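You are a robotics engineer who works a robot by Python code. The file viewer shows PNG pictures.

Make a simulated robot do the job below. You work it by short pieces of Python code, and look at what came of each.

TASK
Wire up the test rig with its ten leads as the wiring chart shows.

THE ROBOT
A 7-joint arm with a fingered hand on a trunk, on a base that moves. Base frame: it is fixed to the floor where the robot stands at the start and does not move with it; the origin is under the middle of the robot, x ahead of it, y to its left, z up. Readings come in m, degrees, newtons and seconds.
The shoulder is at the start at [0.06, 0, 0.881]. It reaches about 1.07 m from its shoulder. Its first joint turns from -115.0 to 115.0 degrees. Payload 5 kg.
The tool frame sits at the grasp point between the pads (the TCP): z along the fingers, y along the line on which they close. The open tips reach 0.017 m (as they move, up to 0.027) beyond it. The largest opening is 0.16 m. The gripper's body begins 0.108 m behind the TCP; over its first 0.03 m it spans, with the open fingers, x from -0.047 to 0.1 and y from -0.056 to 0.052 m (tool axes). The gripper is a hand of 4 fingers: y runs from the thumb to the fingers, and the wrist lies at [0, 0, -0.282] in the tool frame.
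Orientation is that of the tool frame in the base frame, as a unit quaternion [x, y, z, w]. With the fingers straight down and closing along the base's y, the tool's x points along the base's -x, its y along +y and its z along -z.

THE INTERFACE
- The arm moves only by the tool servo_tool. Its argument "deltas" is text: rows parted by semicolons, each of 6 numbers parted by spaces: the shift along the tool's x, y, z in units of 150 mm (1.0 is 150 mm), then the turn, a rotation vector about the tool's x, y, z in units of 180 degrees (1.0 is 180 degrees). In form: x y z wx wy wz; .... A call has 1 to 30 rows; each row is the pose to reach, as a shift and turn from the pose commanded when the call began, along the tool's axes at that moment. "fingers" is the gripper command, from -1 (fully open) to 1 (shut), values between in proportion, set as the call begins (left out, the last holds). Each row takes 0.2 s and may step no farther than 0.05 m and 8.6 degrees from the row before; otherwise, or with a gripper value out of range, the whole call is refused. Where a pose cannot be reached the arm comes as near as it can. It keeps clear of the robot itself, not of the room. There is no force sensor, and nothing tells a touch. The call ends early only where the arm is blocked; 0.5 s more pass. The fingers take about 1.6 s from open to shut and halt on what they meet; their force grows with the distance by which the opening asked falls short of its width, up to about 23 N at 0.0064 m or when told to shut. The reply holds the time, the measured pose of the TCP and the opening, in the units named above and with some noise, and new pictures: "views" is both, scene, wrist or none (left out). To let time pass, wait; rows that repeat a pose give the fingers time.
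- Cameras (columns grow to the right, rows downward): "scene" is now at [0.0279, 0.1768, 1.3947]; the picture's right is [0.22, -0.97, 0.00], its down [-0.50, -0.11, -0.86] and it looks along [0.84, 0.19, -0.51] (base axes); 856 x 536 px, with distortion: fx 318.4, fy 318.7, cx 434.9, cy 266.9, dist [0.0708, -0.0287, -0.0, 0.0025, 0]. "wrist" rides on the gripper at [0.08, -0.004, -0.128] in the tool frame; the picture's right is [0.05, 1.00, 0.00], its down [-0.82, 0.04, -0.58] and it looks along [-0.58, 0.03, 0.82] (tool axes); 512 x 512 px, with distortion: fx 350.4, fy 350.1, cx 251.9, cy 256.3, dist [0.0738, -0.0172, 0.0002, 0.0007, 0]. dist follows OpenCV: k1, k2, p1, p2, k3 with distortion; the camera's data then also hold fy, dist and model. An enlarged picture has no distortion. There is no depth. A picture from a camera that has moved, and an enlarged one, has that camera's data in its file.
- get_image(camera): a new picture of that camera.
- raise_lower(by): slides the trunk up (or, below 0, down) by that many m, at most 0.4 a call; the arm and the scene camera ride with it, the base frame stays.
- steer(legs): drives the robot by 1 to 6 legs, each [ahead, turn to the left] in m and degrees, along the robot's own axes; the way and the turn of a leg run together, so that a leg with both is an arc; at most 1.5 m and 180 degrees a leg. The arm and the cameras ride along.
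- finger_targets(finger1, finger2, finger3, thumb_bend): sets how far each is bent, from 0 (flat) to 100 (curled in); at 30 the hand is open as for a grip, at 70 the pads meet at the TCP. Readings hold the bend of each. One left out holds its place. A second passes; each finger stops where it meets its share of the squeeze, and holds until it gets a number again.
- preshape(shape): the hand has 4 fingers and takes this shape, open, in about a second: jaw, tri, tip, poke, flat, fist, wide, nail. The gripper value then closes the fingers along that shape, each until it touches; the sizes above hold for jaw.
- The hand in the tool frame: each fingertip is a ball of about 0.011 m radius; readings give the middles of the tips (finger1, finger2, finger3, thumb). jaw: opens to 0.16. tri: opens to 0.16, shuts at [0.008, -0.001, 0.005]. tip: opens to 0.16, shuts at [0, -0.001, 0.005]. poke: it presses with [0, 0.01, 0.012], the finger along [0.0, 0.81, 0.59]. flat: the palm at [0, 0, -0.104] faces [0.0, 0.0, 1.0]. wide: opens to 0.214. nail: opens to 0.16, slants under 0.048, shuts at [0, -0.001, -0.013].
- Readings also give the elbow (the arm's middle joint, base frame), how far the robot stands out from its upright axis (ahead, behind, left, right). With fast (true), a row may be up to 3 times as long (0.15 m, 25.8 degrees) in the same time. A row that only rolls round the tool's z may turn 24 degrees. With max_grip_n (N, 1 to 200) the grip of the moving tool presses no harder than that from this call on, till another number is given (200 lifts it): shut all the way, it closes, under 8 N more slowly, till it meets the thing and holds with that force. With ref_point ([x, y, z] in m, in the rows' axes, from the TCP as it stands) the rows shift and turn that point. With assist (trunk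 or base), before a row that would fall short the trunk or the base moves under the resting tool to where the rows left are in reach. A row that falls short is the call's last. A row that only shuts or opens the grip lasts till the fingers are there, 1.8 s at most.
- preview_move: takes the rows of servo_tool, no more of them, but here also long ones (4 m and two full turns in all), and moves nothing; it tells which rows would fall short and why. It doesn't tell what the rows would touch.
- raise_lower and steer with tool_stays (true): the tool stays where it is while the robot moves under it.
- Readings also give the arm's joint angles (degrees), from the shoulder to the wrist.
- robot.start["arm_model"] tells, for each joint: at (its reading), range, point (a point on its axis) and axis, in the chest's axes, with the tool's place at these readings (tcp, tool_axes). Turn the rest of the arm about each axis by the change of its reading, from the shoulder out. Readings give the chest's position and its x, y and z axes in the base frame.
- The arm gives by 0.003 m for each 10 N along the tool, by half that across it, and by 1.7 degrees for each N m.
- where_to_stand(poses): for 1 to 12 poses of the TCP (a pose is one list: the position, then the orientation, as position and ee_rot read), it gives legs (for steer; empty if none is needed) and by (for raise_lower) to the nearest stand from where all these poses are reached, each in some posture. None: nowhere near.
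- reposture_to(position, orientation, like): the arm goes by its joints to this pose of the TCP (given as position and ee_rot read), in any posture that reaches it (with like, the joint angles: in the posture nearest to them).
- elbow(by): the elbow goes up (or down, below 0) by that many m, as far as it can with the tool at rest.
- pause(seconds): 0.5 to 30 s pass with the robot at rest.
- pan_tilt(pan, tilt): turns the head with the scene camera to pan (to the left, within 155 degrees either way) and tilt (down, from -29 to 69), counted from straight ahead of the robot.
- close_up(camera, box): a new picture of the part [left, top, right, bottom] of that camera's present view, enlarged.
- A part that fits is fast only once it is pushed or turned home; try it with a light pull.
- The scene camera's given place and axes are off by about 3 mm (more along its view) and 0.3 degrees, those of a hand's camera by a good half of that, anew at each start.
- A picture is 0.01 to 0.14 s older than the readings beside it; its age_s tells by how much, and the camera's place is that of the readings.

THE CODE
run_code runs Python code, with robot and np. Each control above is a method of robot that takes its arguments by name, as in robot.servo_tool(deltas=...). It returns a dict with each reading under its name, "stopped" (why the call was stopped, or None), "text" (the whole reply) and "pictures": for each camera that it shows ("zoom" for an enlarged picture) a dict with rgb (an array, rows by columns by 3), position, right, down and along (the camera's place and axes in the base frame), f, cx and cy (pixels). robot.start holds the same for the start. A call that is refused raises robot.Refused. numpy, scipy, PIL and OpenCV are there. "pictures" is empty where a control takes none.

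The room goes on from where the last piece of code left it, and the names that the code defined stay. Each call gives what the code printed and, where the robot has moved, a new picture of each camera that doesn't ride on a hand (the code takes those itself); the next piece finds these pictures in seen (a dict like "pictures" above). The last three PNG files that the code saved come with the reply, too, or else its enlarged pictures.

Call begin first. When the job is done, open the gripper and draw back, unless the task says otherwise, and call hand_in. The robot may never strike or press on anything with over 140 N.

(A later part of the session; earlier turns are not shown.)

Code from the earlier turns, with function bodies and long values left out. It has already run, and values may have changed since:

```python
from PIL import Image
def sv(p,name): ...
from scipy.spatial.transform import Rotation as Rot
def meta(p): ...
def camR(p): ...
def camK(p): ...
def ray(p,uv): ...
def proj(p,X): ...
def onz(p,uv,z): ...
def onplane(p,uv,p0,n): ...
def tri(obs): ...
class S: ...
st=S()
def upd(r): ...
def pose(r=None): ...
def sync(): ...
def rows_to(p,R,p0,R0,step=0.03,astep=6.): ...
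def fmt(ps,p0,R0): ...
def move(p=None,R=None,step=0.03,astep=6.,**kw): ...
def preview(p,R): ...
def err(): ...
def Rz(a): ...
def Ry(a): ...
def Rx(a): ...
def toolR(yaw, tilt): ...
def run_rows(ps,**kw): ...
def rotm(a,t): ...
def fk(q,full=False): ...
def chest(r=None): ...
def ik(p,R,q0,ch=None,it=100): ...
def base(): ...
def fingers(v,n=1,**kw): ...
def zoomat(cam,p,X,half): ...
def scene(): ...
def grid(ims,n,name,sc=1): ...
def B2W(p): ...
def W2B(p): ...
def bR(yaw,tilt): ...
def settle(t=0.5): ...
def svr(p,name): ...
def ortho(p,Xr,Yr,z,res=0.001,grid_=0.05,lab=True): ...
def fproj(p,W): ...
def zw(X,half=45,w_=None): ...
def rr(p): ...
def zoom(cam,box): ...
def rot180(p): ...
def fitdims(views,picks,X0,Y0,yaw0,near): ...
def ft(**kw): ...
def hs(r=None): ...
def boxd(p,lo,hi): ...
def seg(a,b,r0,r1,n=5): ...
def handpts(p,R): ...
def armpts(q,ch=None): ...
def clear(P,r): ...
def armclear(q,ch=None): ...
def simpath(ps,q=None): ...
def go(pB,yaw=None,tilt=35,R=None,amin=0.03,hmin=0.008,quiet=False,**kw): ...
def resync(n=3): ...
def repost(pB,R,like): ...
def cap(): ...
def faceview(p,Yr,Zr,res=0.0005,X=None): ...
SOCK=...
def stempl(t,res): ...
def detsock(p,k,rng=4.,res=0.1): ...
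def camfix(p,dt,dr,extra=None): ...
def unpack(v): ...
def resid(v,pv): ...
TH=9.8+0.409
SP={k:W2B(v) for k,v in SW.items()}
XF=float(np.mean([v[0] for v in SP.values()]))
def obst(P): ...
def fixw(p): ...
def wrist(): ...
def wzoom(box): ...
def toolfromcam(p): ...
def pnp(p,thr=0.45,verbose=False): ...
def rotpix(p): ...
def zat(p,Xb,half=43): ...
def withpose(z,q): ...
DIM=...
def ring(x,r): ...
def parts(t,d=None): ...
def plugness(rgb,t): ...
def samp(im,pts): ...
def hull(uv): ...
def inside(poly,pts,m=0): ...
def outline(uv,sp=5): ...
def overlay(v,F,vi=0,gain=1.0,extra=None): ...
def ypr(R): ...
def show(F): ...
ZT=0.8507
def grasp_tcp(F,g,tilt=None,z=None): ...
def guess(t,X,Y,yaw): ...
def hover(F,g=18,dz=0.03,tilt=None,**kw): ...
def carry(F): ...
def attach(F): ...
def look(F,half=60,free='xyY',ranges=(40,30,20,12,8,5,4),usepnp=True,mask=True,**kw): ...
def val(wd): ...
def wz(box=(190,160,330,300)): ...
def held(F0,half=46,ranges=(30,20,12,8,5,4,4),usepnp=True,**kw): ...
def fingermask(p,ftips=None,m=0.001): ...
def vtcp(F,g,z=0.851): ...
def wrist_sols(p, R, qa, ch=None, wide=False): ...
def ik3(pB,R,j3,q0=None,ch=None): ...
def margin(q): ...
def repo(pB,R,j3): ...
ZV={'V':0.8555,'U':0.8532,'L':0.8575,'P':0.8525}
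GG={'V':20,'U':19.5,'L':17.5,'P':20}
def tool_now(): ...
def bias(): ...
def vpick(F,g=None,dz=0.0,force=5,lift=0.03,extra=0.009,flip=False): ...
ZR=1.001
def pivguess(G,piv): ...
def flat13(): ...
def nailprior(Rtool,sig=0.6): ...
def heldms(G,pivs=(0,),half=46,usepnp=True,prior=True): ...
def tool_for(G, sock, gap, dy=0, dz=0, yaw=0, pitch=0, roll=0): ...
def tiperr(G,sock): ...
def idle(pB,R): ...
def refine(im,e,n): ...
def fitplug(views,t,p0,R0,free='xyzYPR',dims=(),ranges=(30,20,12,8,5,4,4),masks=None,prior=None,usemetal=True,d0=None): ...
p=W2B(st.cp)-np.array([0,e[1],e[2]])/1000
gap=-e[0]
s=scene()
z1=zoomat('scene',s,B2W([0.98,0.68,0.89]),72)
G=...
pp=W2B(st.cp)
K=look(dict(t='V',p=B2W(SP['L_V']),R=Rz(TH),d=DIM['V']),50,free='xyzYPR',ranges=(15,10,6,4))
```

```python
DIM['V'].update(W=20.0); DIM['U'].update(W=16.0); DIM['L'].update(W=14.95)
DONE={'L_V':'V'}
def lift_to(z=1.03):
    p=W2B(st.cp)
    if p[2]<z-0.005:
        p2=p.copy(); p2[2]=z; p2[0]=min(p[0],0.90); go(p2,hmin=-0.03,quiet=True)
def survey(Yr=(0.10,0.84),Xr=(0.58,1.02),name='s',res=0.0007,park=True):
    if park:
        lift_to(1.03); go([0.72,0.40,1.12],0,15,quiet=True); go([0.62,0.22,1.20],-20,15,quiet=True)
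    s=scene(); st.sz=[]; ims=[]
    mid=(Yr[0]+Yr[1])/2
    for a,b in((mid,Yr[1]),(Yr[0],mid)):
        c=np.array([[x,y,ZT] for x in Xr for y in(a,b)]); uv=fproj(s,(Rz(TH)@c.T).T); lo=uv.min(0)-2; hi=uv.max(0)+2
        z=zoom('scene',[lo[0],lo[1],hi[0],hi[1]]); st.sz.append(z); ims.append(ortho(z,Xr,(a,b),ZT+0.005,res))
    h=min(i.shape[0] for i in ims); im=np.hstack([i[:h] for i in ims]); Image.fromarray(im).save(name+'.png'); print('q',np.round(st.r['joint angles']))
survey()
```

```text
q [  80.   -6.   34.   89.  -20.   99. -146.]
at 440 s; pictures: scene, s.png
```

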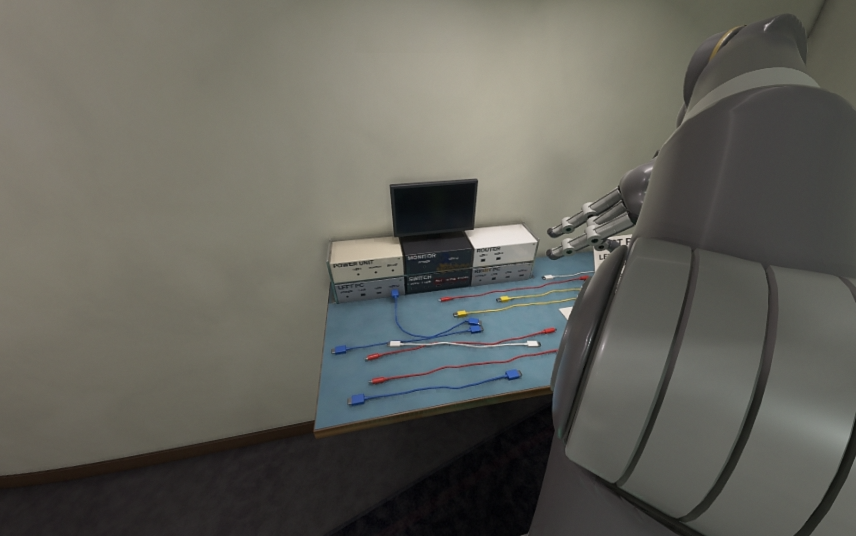

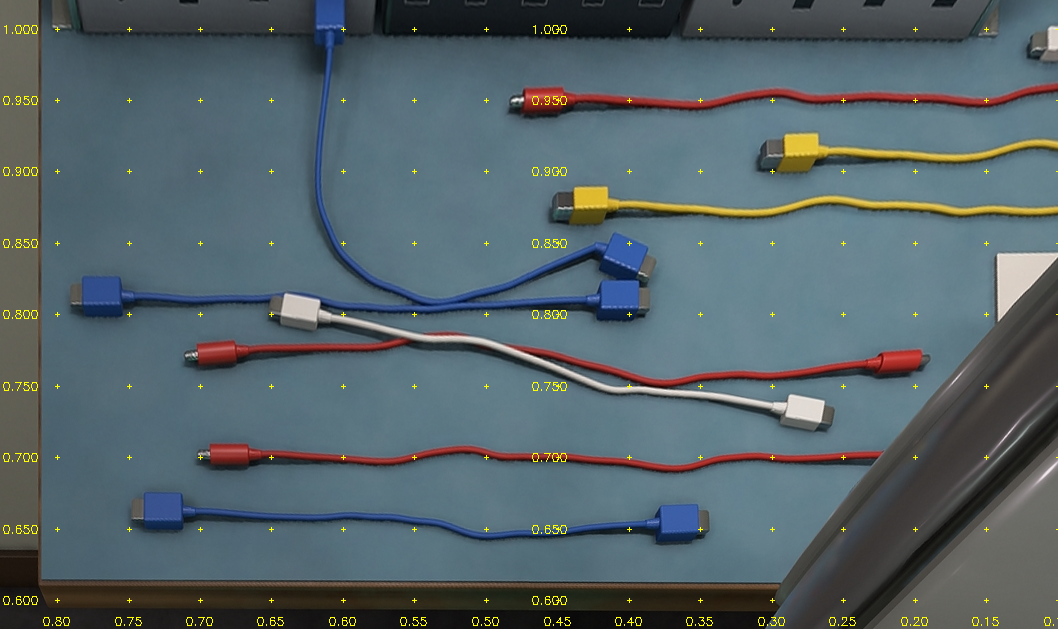

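```python
def padR(yaw,t=40,roll=8): return bR(yaw,t)@Rx(roll)
def padtcp(pt,R):
    f1=np.array(st.r['fingertips'][0]); return np.array(pt)+[0,0,0.0105]-W2B(R@f1)
def padgo(pt,R,**kw):
    kw.setdefault('hmin',-0.02); kw.setdefault('quiet',True); return go(padtcp(pt,R),R=R,**kw)
def drag(t,path,yaw,press=0.0015,R=None,step=0.006,hov=0.03):
    R=padR(yaw) if R is None else R; top=ZT+DIM[t]['H']/1000
    f1=np.array(st.r['fingertips'][0]); off=np.array([0,0,0.0105])-W2B(R@f1)
    P=[np.array([x,y,top])+off for x,y in path]
    go(P[0]+[0,0,hov],R=R,hmin=-0.005,quiet=True); go(P[0]+[0,0,0.004],hmin=-0.02,step=0.01,quiet=True)
    go(P[0]-[0,0,press],hmin=-0.02,step=0.003,quiet=True); print('pressed',st.r['fingertips'][0],f1,np.round(W2B(err()[0]),1))
    for p in P[1:]: go(p-[0,0,press],hmin=-0.02,step=step,quiet=True)
    print('end',st.r['fingertips'][0],np.round(W2B(err()[0]),1))
    go(P[-1]+[0,0,hov],hmin=-0.02,step=0.01,quiet=True)
def topview(X,Y,yaw=0,h=0.14,tilt=0,size=0.09,name='a',res=0.0004):
    # hand upright; the spot lies in the free part of the wrist picture
    d=Rz(yaw)@np.array([0.045,0,0]); go([X+d[0],Y+d[1],ZT+h],yaw,tilt,quiet=True); settle(); w=wrist()
    im=ortho(w,(X-size,X+size),(Y-size,Y+size),ZT+0.008,res,0.025); 
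    if name: Image.fromarray(im).save(name+'.png')
    return w,im
repo([0.75,0.40,1.03],bR(-30,20),0)
flat13()
drag('V',[(0.834,0.400),(0.828,0.345)],-60)
w,im=topview(0.83,0.37,-60,0.10)
```

```text
target [  8.  -2.   0. 111. -26.  62. -80.] 16.152358661949904 ('table', 0.313)
path clear 0.309 0.15
at [0.7503 0.4001 1.0293] q [ 24.  -2.  16. 111. -25.  61. -80.] (array([ 0.2699,  0.1034, -0.7   ]), array([ 0.0174,  0.1158, -0.0942]))
pressed [0.0293, 0.1265, -0.0167] [ 0.0302  0.1266 -0.0167] [-1.8 -0.9 -0.9]
end [0.0298, 0.126, -0.0162] [-1.2 -0.3  0.4]
at 459 s; pictures: scene, a.png
```

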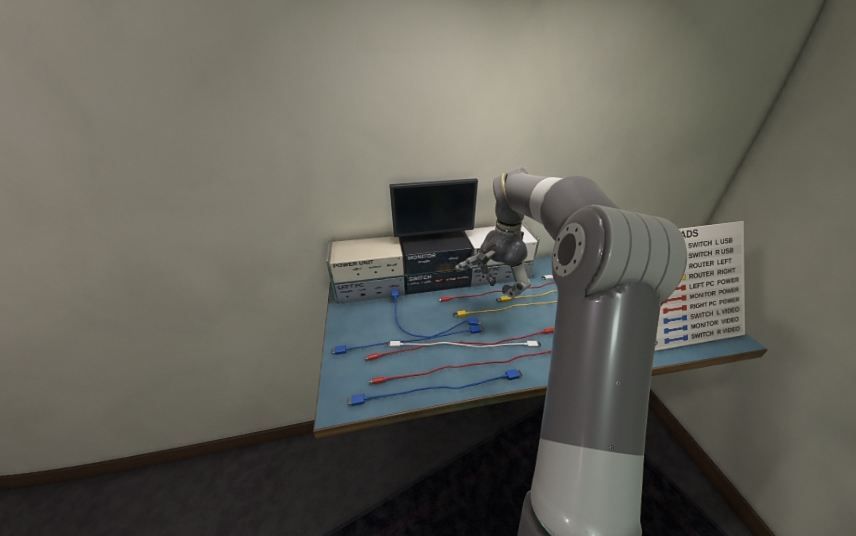

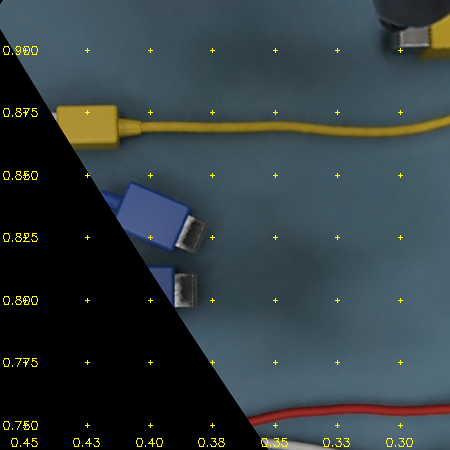

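```python
def topview(X,Y,yaw=0,h=0.14,tilt=0,size=0.09,name='a',res=0.0004):
    d=Rz(yaw)@np.array([0.012,0,0]); go([X+d[0],Y+d[1],ZT+h],yaw,tilt,quiet=True); settle(); w=wrist()
    im=ortho(w,(X-size,X+size),(Y-size,Y+size),ZT+0.008,res,0.025); 
    if name: Image.fromarray(im).save(name+'.png')
    return w,im
drag('V',[(0.833,0.397),(0.828,0.345)],-60,press=0.004)
w,im=topview(0.83,0.37,-60,0.10)
```

```text
pressed [0.0295, 0.1293, -0.0194] [ 0.0298  0.126  -0.0162] [ 1.  -0.3  0.1]
end [0.0297, 0.1258, -0.016] [ 0.  -0.1 -0.5]
at 470 s; pictures: scene, a.png
```

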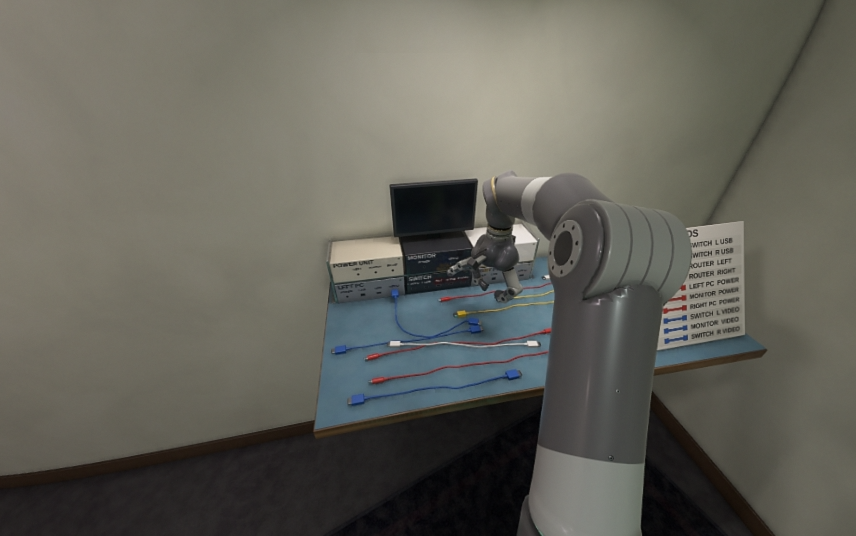

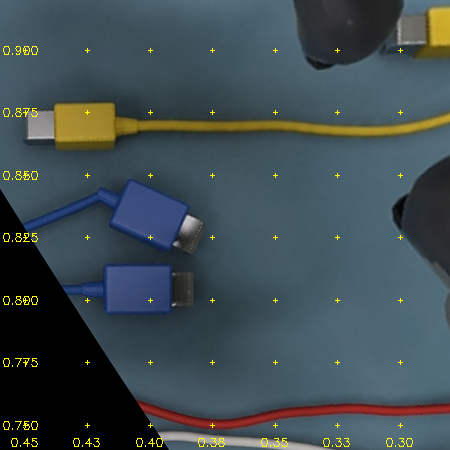

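```python
upd(robot.preshape(shape='tip')); fingers(val(0.003)); hs()
R=bR(-100,22)
def tpush(path,R,z=0.8708,step=0.006,hov=0.03):
    off=-W2B(R@np.array([0,-0.001,0.005])); off[2]=0
    P=[np.array([x,y,z])+off for x,y in path]
    go(P[0]+[0,0,hov],R=R,hmin=-0.005,quiet=True); go(P[0],hmin=-0.02,step=0.006,quiet=True); print(np.round(W2B(err()[0]),1))
    for p in P[1:]: go(p,hmin=-0.02,step=step,quiet=True)
    print(np.round(W2B(err()[0]),1)); im=rr(wrist())
    d=P[-2]-P[-1]; d/=np.linalg.norm(d)
    go(P[-1]+d*0.004+[0,0,0.004],hmin=-0.02,step=0.01,quiet=True); go(P[-1]+d*0.004+[0,0,hov],hmin=-0.02,step=0.01,quiet=True); return im
i1=tpush([(0.840,0.428),(0.837,0.405),(0.832,0.365)],R)
w,im=topview(0.83,0.37,-70,0.10,name=None); grid([i1,im],2,'a')
```

```text
w 0.0141 bend [1.0, 69.0, 3.0, 64.0] [[0.0297, 0.1245, -0.0151], [-0.0004, 0.0126, 0.0057], [-0.0297, 0.1208, -0.0115], [0.0006, -0.0244, 0.0048]]
[-0.5 -1.5  4.4]
[0.4 3.  3.4]
at 488 s; pictures: scene, a.png
```

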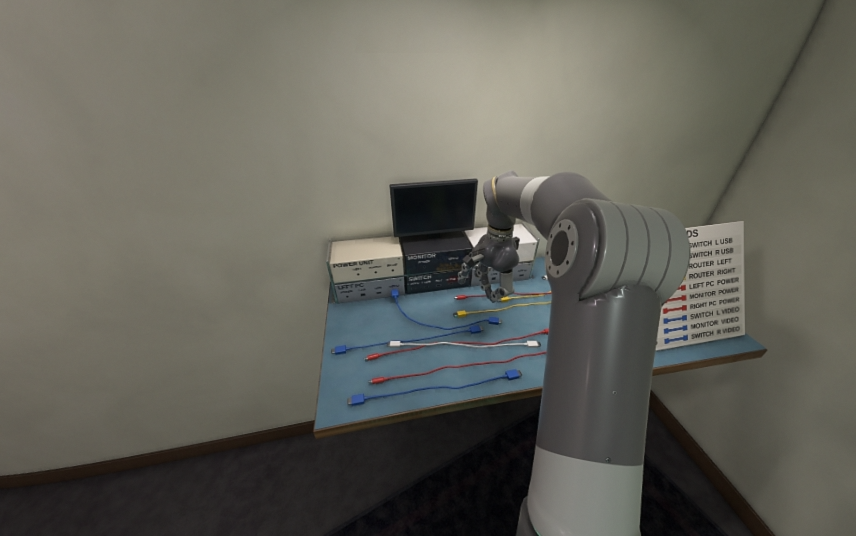

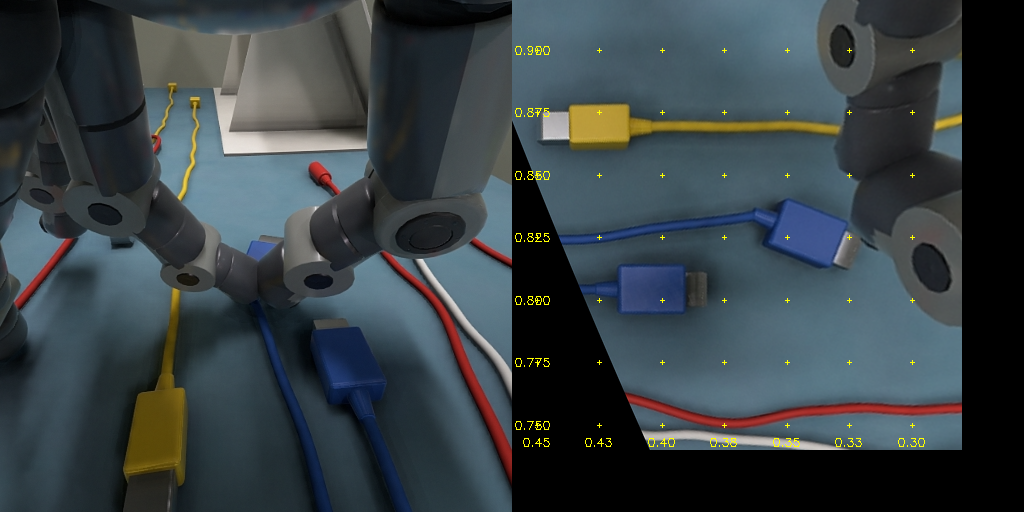

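```python
def vtcp(F,g,z=0.851,flip=False):
    a=Rz(-TH)@F['R'][:,0]; yaw=np.degrees(np.arctan2(a[1],a[0])); a=np.array([np.cos(np.radians(yaw)),np.sin(np.radians(yaw)),0])
    p=W2B(F['p'])-a*g/1000; p[2]=z
    lat=np.array([-a[1],a[0],0]); return p+lat*0.0018*(-1 if flip else 1),yaw+(180 if flip else 0)
def nailshape(t,extra=0.009):
    if st.r['shape']!='nail' or getattr(st,'shape',None)!='nail':
        if getattr(st,'shape',None)!='nail': upd(robot.preshape(shape='nail')); st.shape='nail'
    fingers(val(DIM[t]['W']/1000+extra),max_grip_n=200)
def find(t,X,Y,yaw,flip=False,h=0.036,**kw):
    # X,Y: middle of the plug's body
    a=Rz(yaw)@np.array([DIM[t]['L']/2000,0,0]); F=guess(t,X+a[0],Y+a[1],yaw)
    p,yw=vtcp(F,GG[t]-8 if not flip else GG[t]+4,ZT+h,flip)
    cur=W2B(st.cp)
    if np.linalg.norm((cur-p)[:2])>0.03: go([p[0],p[1],max(cur[2],0.93)] if cur[2]<0.96 else [p[0],p[1],0.94],yw,0,quiet=True,hmin=-0.005)
    go(p,yw,0,hmin=-0.015,quiet=True)
    F=look(F,62,ranges=(50,35,25,15,10,6,4),**kw); return F
def vpick(F,g=None,dz=0.0,force=5,lift=0.03,extra=0.009,flip=False,dyaw=0):
    t=F['t']; g=GG[t] if g is None else g
    p,yaw=vtcp(F,g,ZV[t]+dz,flip); yaw+=dyaw
    fingers(val(DIM[t]['W']/1000+extra),max_grip_n=200)
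    go(p+[0,0,0.016],yaw,0,hmin=-0.03,step=0.01,quiet=True); b=bias()*0.6
    go(p-b,hmin=-0.03,step=0.005,quiet=True); b2=bias(); print('bias',b*1000,'at grasp off by',(b2-b)*1000)
    H=dict(F); t_,R_=tool_now(); H['tp']=R_.T@(F['p']-t_); H['tR']=R_.T@F['R']; H['piv']=0 if not flip else 180
    fingers(1,3,max_grip_n=force); hs()
    go(p-b+[0,0,lift],hmin=-0.03,step=0.006,quiet=True)
    return held(carry(H),usepnp=False)
st.shape='tip'; nailshape('V')
F=find('V',0.826,0.343,-110)
assert F['inl']>150
G=vpick(F); grid([overlay(F['view'],F),overlay(G['view'],G,gain=1.5),rr(G['w'])],3,'a')
```

```text
V front [0.8198 0.3287 0.8562] yaw,pitchup,roll [-111.9   -0.     0. ] med 0.24 inl 251/276
bias [ 0.883  -0.9071  0.0635] at grasp off by [-0.7768  0.2818 -1.5526]
w 0.0114 bend [15.0, 73.0, 16.0, 56.0] [[0.03, 0.1101, -0.0027], [-0.0002, 0.0144, -0.0119], [-0.0301, 0.1088, -0.0032], [-0.0007, -0.0205, -0.0137]]
V front [0.823  0.3427 0.8992] yaw,pitchup,roll [-114.   -22.7   -3.2] med 0.13 inl 145/148
  TCP in plug frame mm [  1.1   3.8 -16. ] pivot 22.7 side -1.8 roll 2.6 w 0.01
at 502 s; pictures: scene, a.png
```

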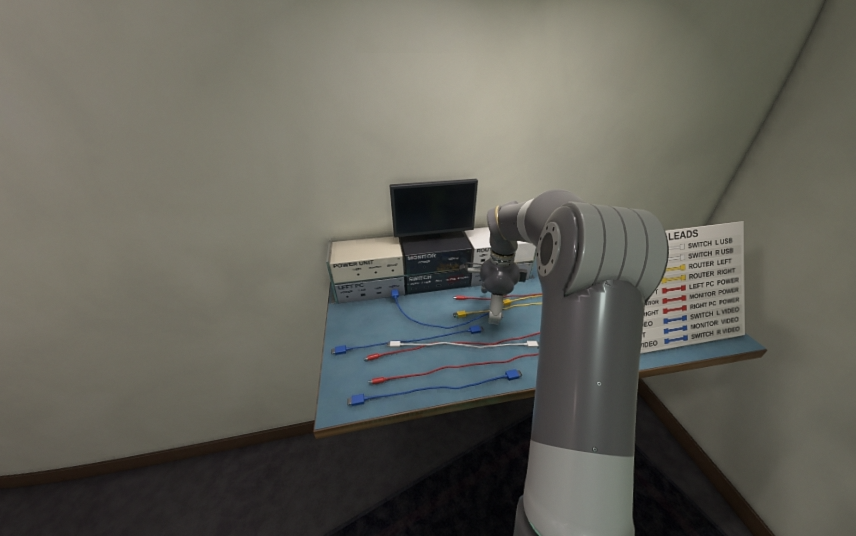

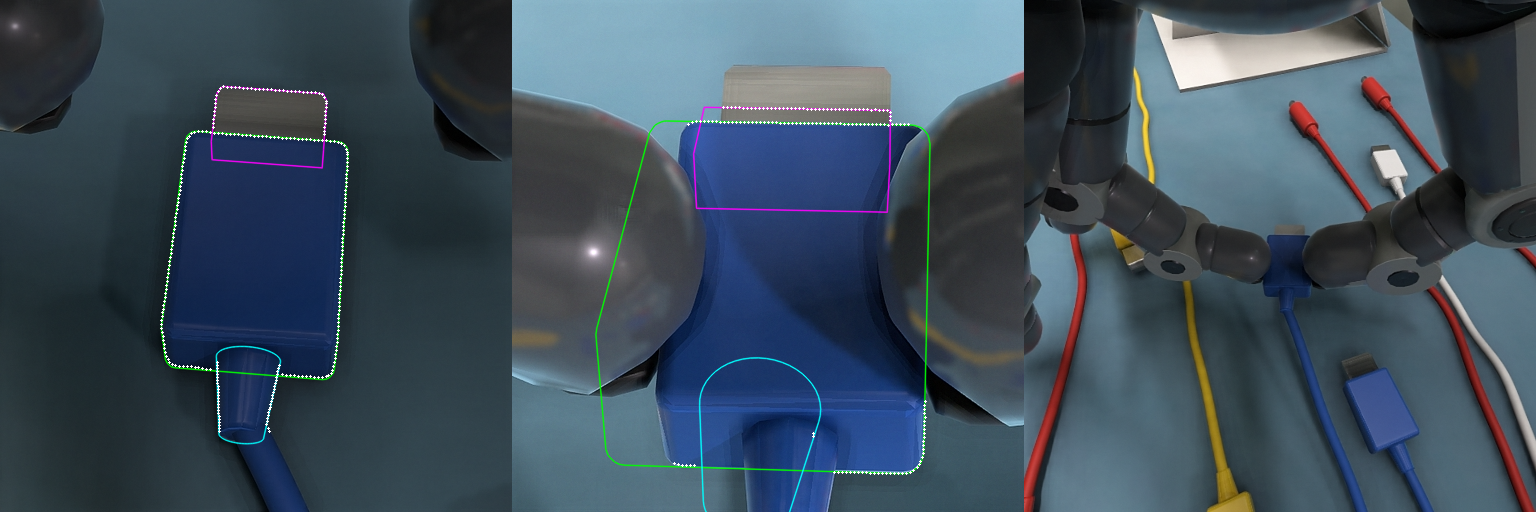

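```python
def canon(t,g=None,piv=0,h=0.0):
    g=GG[t] if g is None else g
    tR=Ry(piv)@np.diag([-1.,1,-1]); tp=-tR@np.array([-g,2.5,h])/1000
    return dict(t=t,d=DIM[t],tR=tR,tp=tp,piv=piv,g=g)
def heldms(G,pivs=(0,),half=46,usepnp=True,prior=True,sig=(2.5,1.0,2.0),verbose=True):
    settle(); w=wrist(); q,n,x=pnp(w) if usepnp else (w,0,0); t,R=toolfromcam(q)
    cen=t+R@(G['tp']-G['tR'][:,0]*0.016)
    z=rot180(withpose(zat(q,W2B(cen),half),q)); z['raw']=q; M=fingermask(z); best=None
    c0=G['tR'].T@(-G['tp'])*1000
    def pr(p,Rp):
        c=Rp.T@(t-p)*1000
        return np.r_[np.degrees(Rp[:,1]@R[:,0])/0.6*1.5 if prior and G['t']!='P' else np.degrees(Rp[:,0]@R[:,1])/2 if prior else 0,(c-c0)/np.array(sig)]
    for dp in pivs:
        H=pivguess(G,G['piv']+dp)
        try: K=fitplug([z],G['t'],t+R@H['tp'],R@H['tR'],free='xyzYPR' if G['t']!='P' else 'xyzYP',ranges=(22,15,10,6,4,4),masks=[M],prior=pr)
        except Exception as e: continue
        K['score']=K['inl']-3*np.sum(pr(K['p'],K['R'])[1:]**2)
        if best is None or K['score']>best['score']+1: best=K
    if best is None: best=carry(G); best.update(med=9,inl=0,n=0,C=[])
    K=best; K['view']=z; K['w']=q; K['npnp']=n
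    K['tp']=R.T@(K['p']-t); K['tR']=R.T@K['R']; K['tool']=(t,R); a=K['tR'][:,0]; K['piv']=np.degrees(np.arctan2(a[2],-a[0])); K['c']=K['tR'].T@(-K['tp'])*1000
    K['off']=W2B(t-st.cp)*1000
    if verbose: print('ypr',ypr(K['R']),'inl %d/%d'%(K['inl'],K['n']),'c',np.round(K['c'],1),'piv %.1f'%K['piv'],'side %.1f'%np.degrees(np.arcsin(a[1])),'roll %.1f'%np.degrees(np.arcsin(K['tR'][1,2])),'off',np.round(K['off'],1),'pnp',n)
    return K
def pivot(G,Y,target=39,tilt=45,rho=5,via=None,maxit=9):
    t=G['t']; R=bR(0,tilt)@Rx(-rho); back=DIM[t]['L']+G['c'][0]; hh=DIM[t]['H']/2+G['c'][2]
    if via is not None:
        for v in via: go(*v,step=0.015,hmin=-0.01,quiet=True)
    go([0.93,Y,1.03],R=R,step=0.015,quiet=True,hmin=-0.01)
    x=XF+0.004+back/1000; z=ZR+hh/1000
    go([x,Y,1.028],step=0.015,hmin=-0.02,quiet=True)
    go([x,Y,z+0.010],step=0.005,hmin=-0.03,quiet=True); go([x,Y,z+0.0005],step=0.002,hmin=-0.03,quiet=True)
    G=heldms(G,(10,18,26)); ims=[overlay(G['view'],G,gain=1.2)]
    for i in range(maxit):
        if G['piv']>=target-1: break
        x+=0.002 if G['piv']<target-12 else 0.001; zc=z-0.0025
        go([x,Y,zc],step=0.001,hmin=-0.03,quiet=True); G=heldms(G,(0,7,14))
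    ims.append(overlay(G['view'],G,gain=1.2))
    return G,ims
def firm(G):
    fingers(1,3,max_grip_n=200); p=W2B(st.cp)
    go([p[0]-0.003,p[1],1.02],step=0.003,hmin=-0.03,quiet=True); go([XF-0.045,p[1],1.015],step=0.012,hmin=-0.03,quiet=True)
    flat13(); return heldms(G,(0,-4))
G=heldms(canon('V'),usepnp=False); i0=overlay(G['view'],G,gain=1.3)
G,ims=pivot(G,0.545,via=[([0.84,0.40,0.93],-80,5),([0.88,0.50,0.99],-10,30)])
grid([i0]+ims,3,'a')
```

```text
ypr [-111.8    0.9   -1.9] inl 251/261 c [-19.9   3.7   1.2] piv -1.0 side 0.2 roll 2.0 off [-0.3 -1.2 -1.8] pnp 0
ypr [ 0.7 21.4  0.6] inl 197/201 c [-20.9   3.7   1.1] piv 23.9 side -1.4 roll 3.5 off [0.5 0.1 1.8] pnp 2
ypr [ 0.6 19.4 -0.2] inl 167/175 c [-20.8   3.7   0.7] piv 25.8 side -1.6 roll 4.3 off [-0.5  0.2  4.1] pnp 2
ypr [ 0.4 12.2  0.2] inl 120/138 c [-20.9   3.9   0.4] piv 33.0 side -2.3 roll 3.8 off [-0.1  0.6  2.2] pnp 2
ypr [ 0.8 11.4 -0.1] inl 112/139 c [-20.4   3.9   0.1] piv 33.8 side -2.0 roll 4.0 off [-0.7  0.4  2.3] pnp 2
ypr [ 0.6 11.7 -0.1] inl 117/131 c [-20.9   3.9   0.5] piv 33.5 side -2.2 roll 4.1 off [-0.6  0.2  2.3] pnp 2
ypr [ 0.7 11.5 -0.2] inl 115/131 c [-20.9   3.9   0.5] piv 33.6 side -2.1 roll 4.1 off [-0.5 -0.1  2.3] pnp 2
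ypr [ 0.8 11.5 -0.1] inl 117/131 c [-20.9   3.9   0.5] piv 33.5 side -2.1 roll 4.1 off [-0.8 -0.   2.4] pnp 2
ypr [ 0.8 11.2  0. ] inl 113/131 c [-21.    3.9   0.5] piv 33.8 side -2.3 roll 3.9 off [-1.5 -0.1  2.5] pnp 2
ypr [ 1.1 11.   0.1] inl 109/128 c [-20.9   3.9   0.4] piv 34.0 side -2.3 roll 3.8 off [-1.5  0.1  2.3] pnp 2
ypr [ 1.4 10.  -0.2] inl 110/130 c [-21.    3.9   0.5] piv 35.0 side -2.2 roll 4.0 off [-2.1  0.1  2.1] pnp 2
at 524 s; pictures: scene, a.png
```

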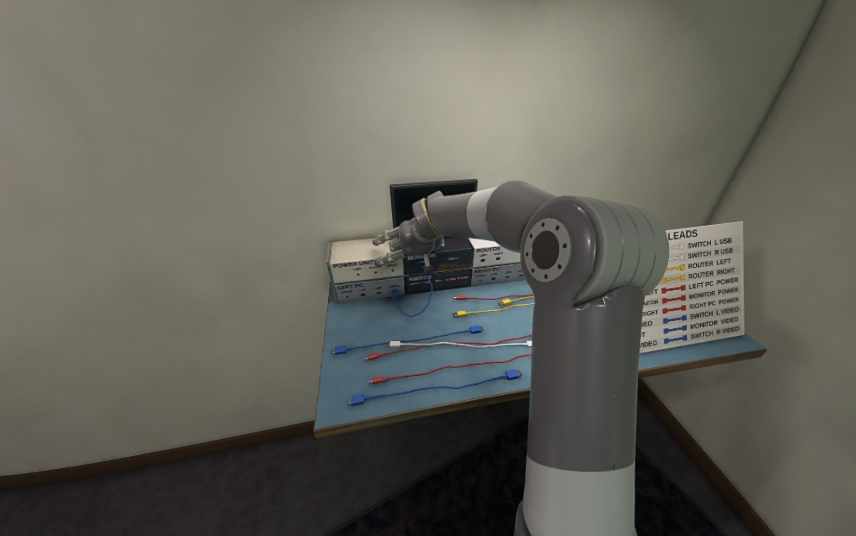

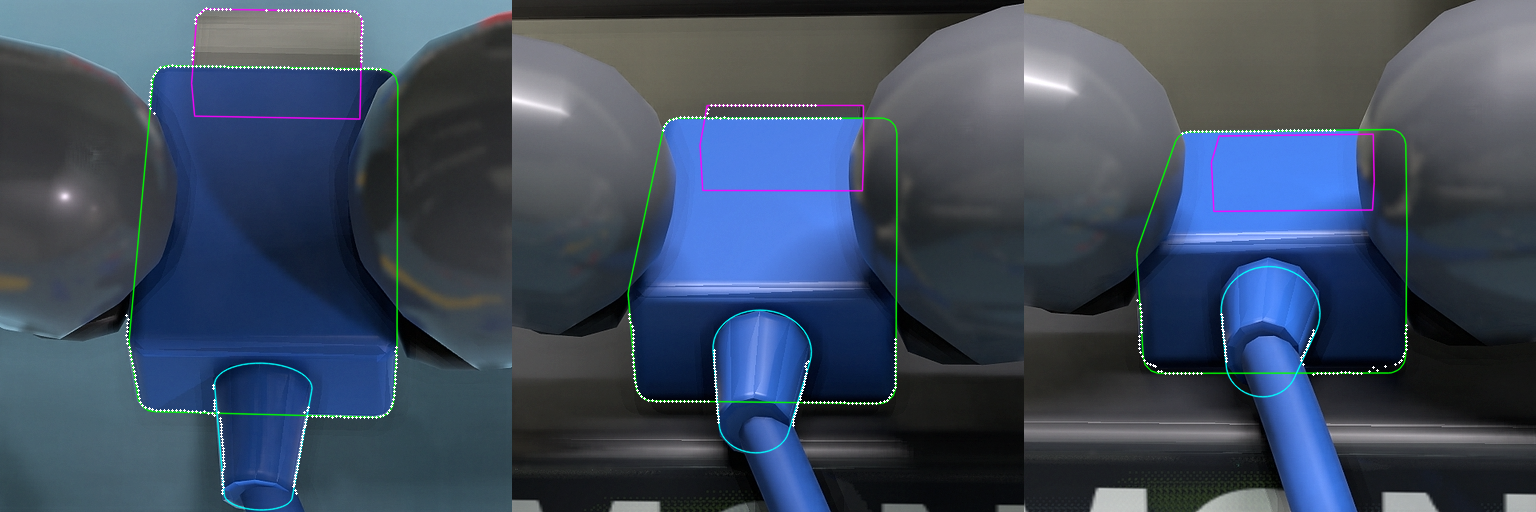

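```python
G=firm(G); i0=overlay(G['view'],G,gain=1.3)
def approach(G,sock,gap=14,dzv=12):
    p,R=tool_for(G,sock,-9); print(idle(p,R))
    p,R=tool_for(G,sock,30,dz=dzv); cur=W2B(st.cp)
    if SP[sock][2]<0.9: go([min(p[0],0.925),p[1],0.95],R=R,step=0.015,hmin=-0.01,quiet=True)
    go(p,R=R,step=0.012,hmin=-0.015,quiet=True)
    p,R=tool_for(G,sock,gap); go(p,R=R,step=0.008,hmin=-0.03,quiet=True)
    G=heldms(G,(0,-3,3)); print('tip',tiperr(G,sock),'q',np.round(st.r['joint angles'])); return G
G=approach(G,'S_LV'); grid([i0,overlay(G['view'],G,gain=1.8),rr(G['w'])],3,'a')
```

```text
ypr [2.  8.7 1.2] inl 125/132 c [-20.6   3.5   0.5] piv 36.1 side -0.9 roll 2.6 off [0.  0.3 0. ] pnp 10
finger3 to face -2.1 mm, finger1 over bench 14.4 mm
ypr [ 0.1 -0.3 -0.3] inl 117/117 c [-20.4   3.4   0.3] piv 36.2 side -0.8 roll 2.8 off [ 1.2  0.2 -0.7] pnp 4
tip [-12.9539   0.3707  -0.6852] q [ 14.  28.  22. 105. -40.  18. -60.]
at 538 s; pictures: scene, a.png
```

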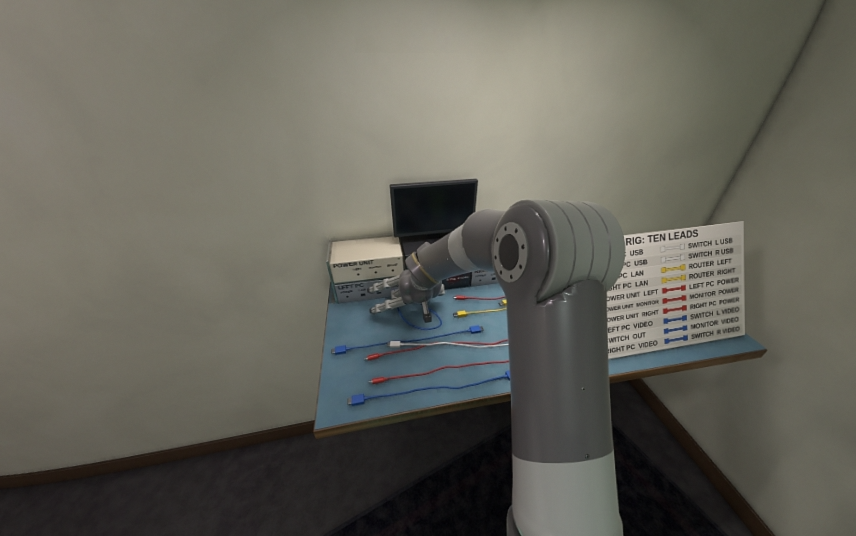

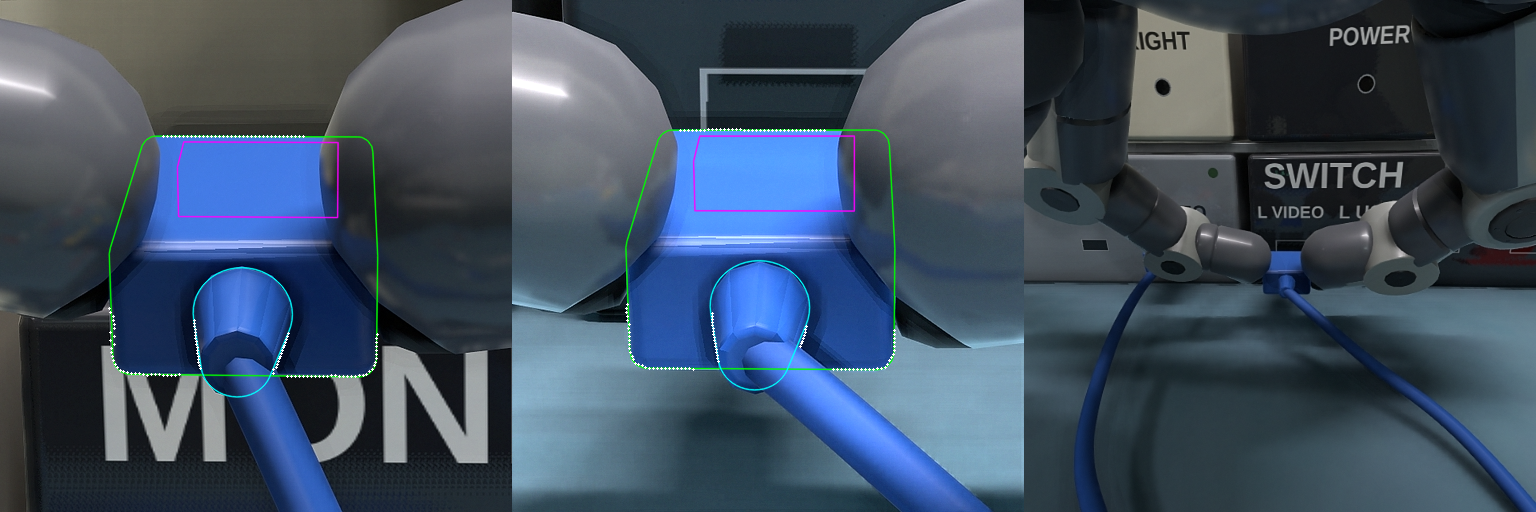

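```python
def align(G,sock,gap=3.5,dy=0,dz=0,**kw):
    p,R=tool_for(G,sock,gap,dy,dz,**kw); go(p-np.clip(G['off'],-1.5,1.5)/1000*0.7,R=R,step=0.004,hmin=-0.03,quiet=True)
    for i in range(2):
        G=heldms(G); e=tiperr(G,sock)-[0,dy,dz]; print('  tip',np.round(e,2))
        if abs(e[1])<0.25 and abs(e[2])<0.25: break
        go(W2B(st.cp)-np.array([0,e[1],e[2]])/1000,hmin=-0.03,quiet=True)
    return G
def push_in(G,sock,maxlag=7.0,stop=None):
    ML=DIM[G['t']]['ML']; e=tiperr(G,sock); p0=W2B(st.cp); d0=e[0]; cmd=max(d0+2,0.5); last=d0; log=[]; res='maxlag'
    while True:
        go(p0+[(cmd-d0)/1000,0,0],step=0.001,hmin=-0.03,quiet=True); G=heldms(G,verbose=False); e=tiperr(G,sock)
        lag=cmd-e[0]; print('  cmd %.1f tip'%cmd,np.round(e,1),'ypr',ypr(G['R']),'c',np.round(G['c'],1),'piv %.1f'%G['piv'],'inl %d/%d'%(G['inl'],G['n']),'off',np.round(G['off'],1))
        if e[0]<1.6 and lag>3.2: res='blocked'; break
        if e[0]>ML-1.2 and e[0]-last<0.35: res='home'; break
        if stop is not None and e[0]>=stop: res='stop'; break
        if lag>maxlag: break
        last=e[0]; cmd+=2.0
    G['res']=res; G['depth']=e[0]; print(res); return G
def ease(G,pull=0.0):
    p=W2B(st.cp)+np.array([G['off'][0]-pull,0,0])/1000; go(p,step=0.002,hmin=-0.03,quiet=True)
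def release(G,sock,extra=0.005):
    ease(G,1.0); K=heldms(G,verbose=False); print('after light pull',np.round(tiperr(K,sock),1),np.round(K['off'],1)); ease(K)
    fingers(val(DIM[G['t']]['W']/1000+extra-0.002),max_grip_n=200); hs()
    pp=W2B(st.cp); go(pp+[-0.010,0,0.014],step=0.005,hmin=-0.03,quiet=True); go(pp+[-0.05,0,0.06],step=0.012,hmin=-0.03,quiet=True)
def check(sock,move_=True):
    t=SOCK[sock][0]
    if move_: go([0.925,SP[sock][1],SP[sock][2]+0.075],0,12,quiet=True,hmin=0.003)
    K=look(dict(t=t,p=B2W(SP[sock]),R=Rz(TH),d=DIM[t]),50,free='xyzYPR' if t!='P' else 'xyzYP',ranges=(15,10,6,4)); print(sock,'front vs face mm',np.round((W2B(K['p'])-SP[sock])*1000,1))
    return K
G=align(G,'S_LV'); G=push_in(G,'S_LV'); i0=overlay(G['view'],G,gain=1.8)
if G['res']=='home':
    release(G,'S_LV'); K=check('S_LV'); grid([i0,np.clip(K['view']['rgb']*1.8,0,255).astype(np.uint8),rr(K['w'])],3,'a')
else: grid([i0,rr(G['w'])],2,'a')
```

```text
ypr [ 0.6 -0.4  0. ] inl 119/123 c [-19.4   3.5  -0.1] piv 36.7 side -0.3 roll 2.7 off [ 0.6 -0.2 -1.3] pnp 4
  tip [-4.79 -0.12 -0.61]
ypr [ 0.6 -0.4  0. ] inl 121/123 c [-19.3   3.5  -0.2] piv 36.7 side -0.4 roll 2.7 off [ 0.6 -0.4 -1. ] pnp 3
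  tip [-4.78 -0.22  0.34]
  cmd 0.5 tip [-0.1 -0.5  0.2] ypr [ 0.4 -0.   0.4] c [-19.5   3.5  -0. ] piv 36.3 inl 122/123 off [-0.1 -0.8 -0.9]
  cmd 2.5 tip [1.3 0.1 0.1] ypr [ 0.5 -0.1  0.6] c [-19.5   3.4   0. ] piv 36.3 inl 123/124 off [-0.7 -0.3 -0.8]
  cmd 4.5 tip [2.5 0.2 0.2] ypr [0.6 0.1 0.6] c [-19.4   3.4  -0. ] piv 36.2 inl 124/125 off [-1.5 -0.3 -0.9]
  cmd 6.5 tip [3.5 0.2 0.2] ypr [0.3 0.1 0.5] c [-19.5   3.5  -0. ] piv 36.1 inl 123/124 off [-2.5 -0.1 -0.9]
  cmd 8.5 tip [4.6 0.2 0.2] ypr [ 0.3 -0.   0.5] c [-19.3   3.4  -0.1] piv 36.2 inl 122/122 off [-3.3 -0.1 -0.9]
  cmd 10.5 tip [6.9 0.3 0.2] ypr [ 0.5 -0.1  0.4] c [-19.4   3.5   0. ] piv 36.4 inl 130/131 off [-3.  -0.1 -0.8]
  cmd 12.5 tip [8.5 0.3 0.1] ypr [ 0.5 -0.6  0.4] c [-19.4   3.5   0.1] piv 36.8 inl 132/132 off [-3.5 -0.1 -0.5]
  cmd 14.5 tip [8.8 0.4 0.3] ypr [0.5 0.1 0.2] c [-19.3   3.4  -0. ] piv 36.2 inl 100/100 off [-5.   0.  -0.8]
home
after light pull [8.7 0.5 2.5] [ 0.9  0.1 -0.7]
w 0.024 bend [2.0, 70.0, 0.0, 54.0] [[0.0295, 0.125, -0.0149], [0.0003, 0.022, -0.0122], [-0.0299, 0.1259, -0.016], [0.0002, -0.0261, -0.014]]
V front [0.9941 0.5485 0.8743] yaw,pitchup,roll [-0.   0.3 -0.7] med 0.20 inl 169/171
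S_LV front vs face mm [ 0.7  0.5 -0.6]
at 559 s; pictures: scene, a.png
```

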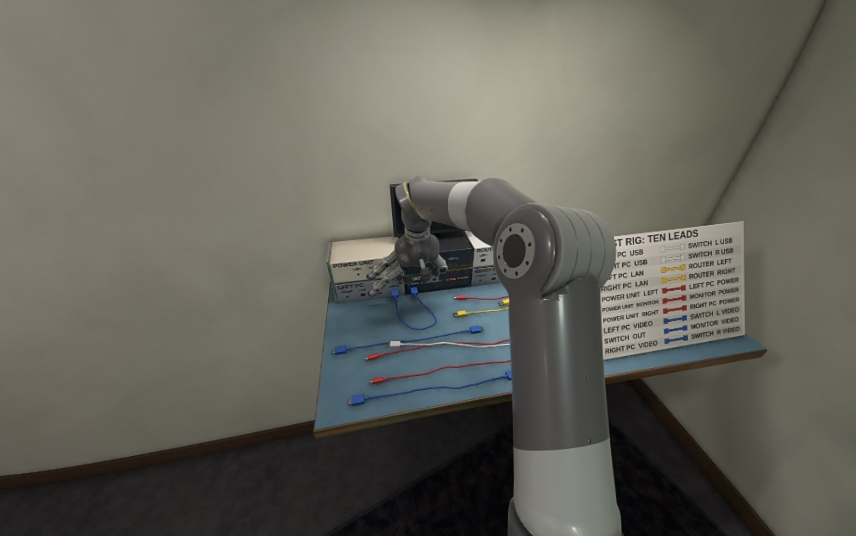

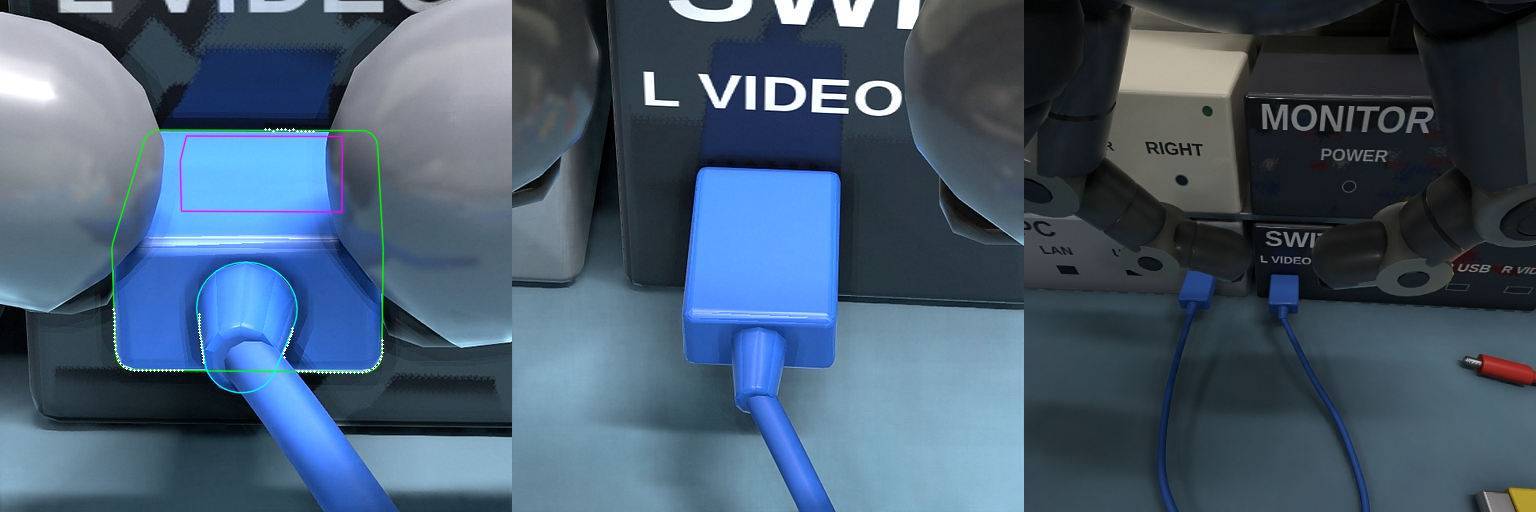

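```python
DONE['S_LV']='V'
lift_to(0.98)
w,im=topview(0.79,0.66,0,0.17,size=0.13,name=None,res=0.0005); i1=im
w,im=topview(0.75,0.30,0,0.17,size=0.13,name=None,res=0.0005); grid([i1,im],2,'a')
```

```text
at 566 s; pictures: scene, a.png
```

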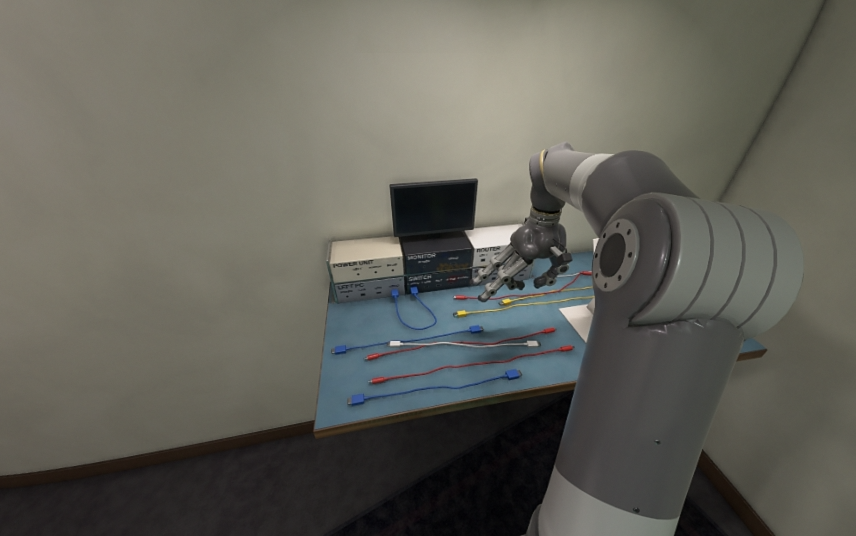

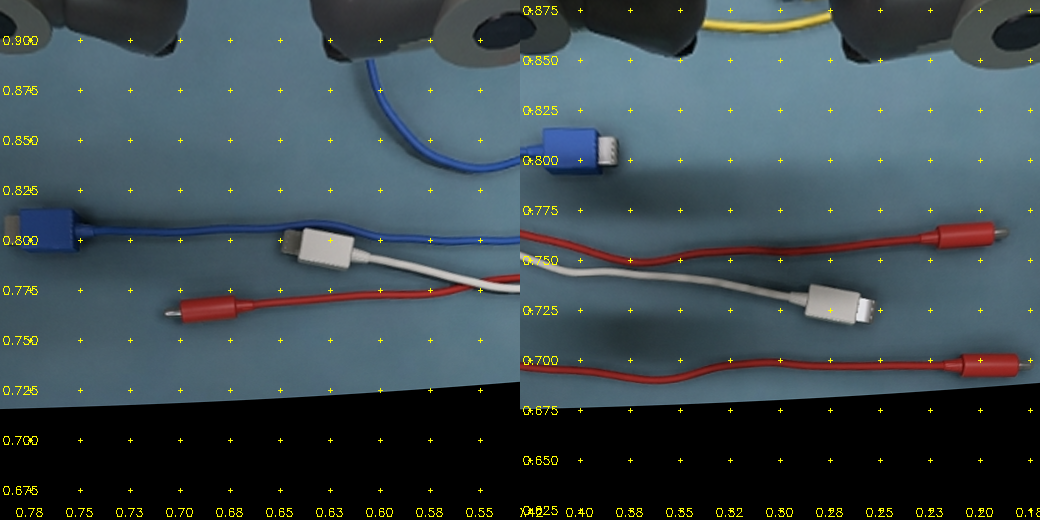

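```python
def vpick(F,g=None,dz=0.0,force=5,lift=0.03,extra=0.009,flip=False,dyaw=0):
    t=F['t']; g=GG[t] if g is None else g
    p,yaw=vtcp(F,g,ZV[t]+dz,flip); yaw+=dyaw
    fingers(val(DIM[t]['W']/1000+extra),max_grip_n=200)
    go(p+[0,0,0.016],yaw,0,hmin=-0.03,step=0.01,quiet=True); b=bias()
    go(p-b*0.5+[0,0,0.007],hmin=-0.03,step=0.005,quiet=True); b=(b+2*bias())/3*0.85
    go(p-b,hmin=-0.03,step=0.004,quiet=True); b2=bias(); print('bias',b*1000,'at grasp off by',(b2-b)*1000)
    fingers(1,3,max_grip_n=force); hs()
    go(p-b+[0,0,lift],hmin=-0.03,step=0.006,quiet=True)
    return heldms(canon(t,g,180 if False else 0) if not flip else canonflip(t,g),usepnp=False,sig=(2.5,1.5,2.5))
def canonflip(t,g):
    tR=np.diag([1.,-1,-1]); return dict(t=t,d=DIM[t],tR=tR,tp=-tR@np.array([-g,-2.5,0])/1000,piv=180,g=g)
ZV['U']=0.8558
repo([0.78,0.60,0.99],bR(60,0),50)
F=find('U',0.796,0.627,80)
grid([overlay(F['view'],F),rr(F['w'])],2,'a')
```

```text
target [  29.   22.   50.   92.  -43.   88. -151.] 20.637080746269078 ('mon', 0.23)
path clear 0.197 0.086
at [0.7809 0.6009 0.9902] q [  27.   22.   48.   93.  -43.   87. -151.] (array([0.6927, 1.0527, 0.2   ]), array([-0.4131, -0.0102,  0.0004]))
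U front [0.7985 0.6405 0.8551] yaw,pitchup,roll [78.7 -0.   0. ] med 0.29 inl 220/235
at 571 s; pictures: scene, a.png
```

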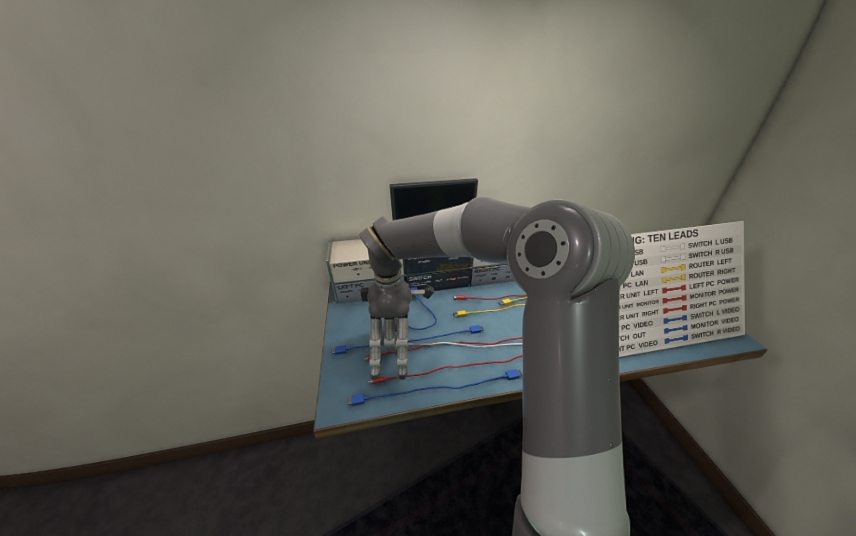

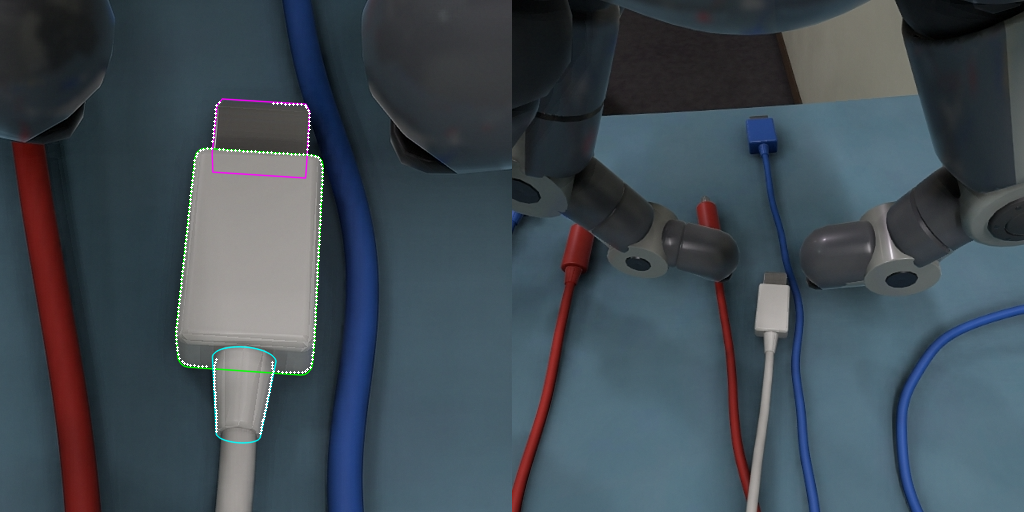

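```python
G=vpick(F); grid([overlay(G['view'],G,gain=1.2),rr(G['w'])],2,'a')
```

```text
bias [-0.9089 -0.1624 -0.3651] at grasp off by [-0.7223 -0.2336  0.2575]
w 0.0067 bend [15.0, 73.0, 9.0, 58.0] [[0.0299, 0.1109, -0.0037], [0.0004, 0.0127, -0.0112], [-0.0303, 0.115, -0.0076], [-0.0007, -0.0184, -0.0141]]
ypr [78.4 -0.1  1.3] inl 201/206 c [-19.8   2.6  -0.1] piv 0.1 side -0.0 roll -1.3 off [-0.7 -0.4 -0.6] pnp 0
at 579 s; pictures: scene, a.png
```

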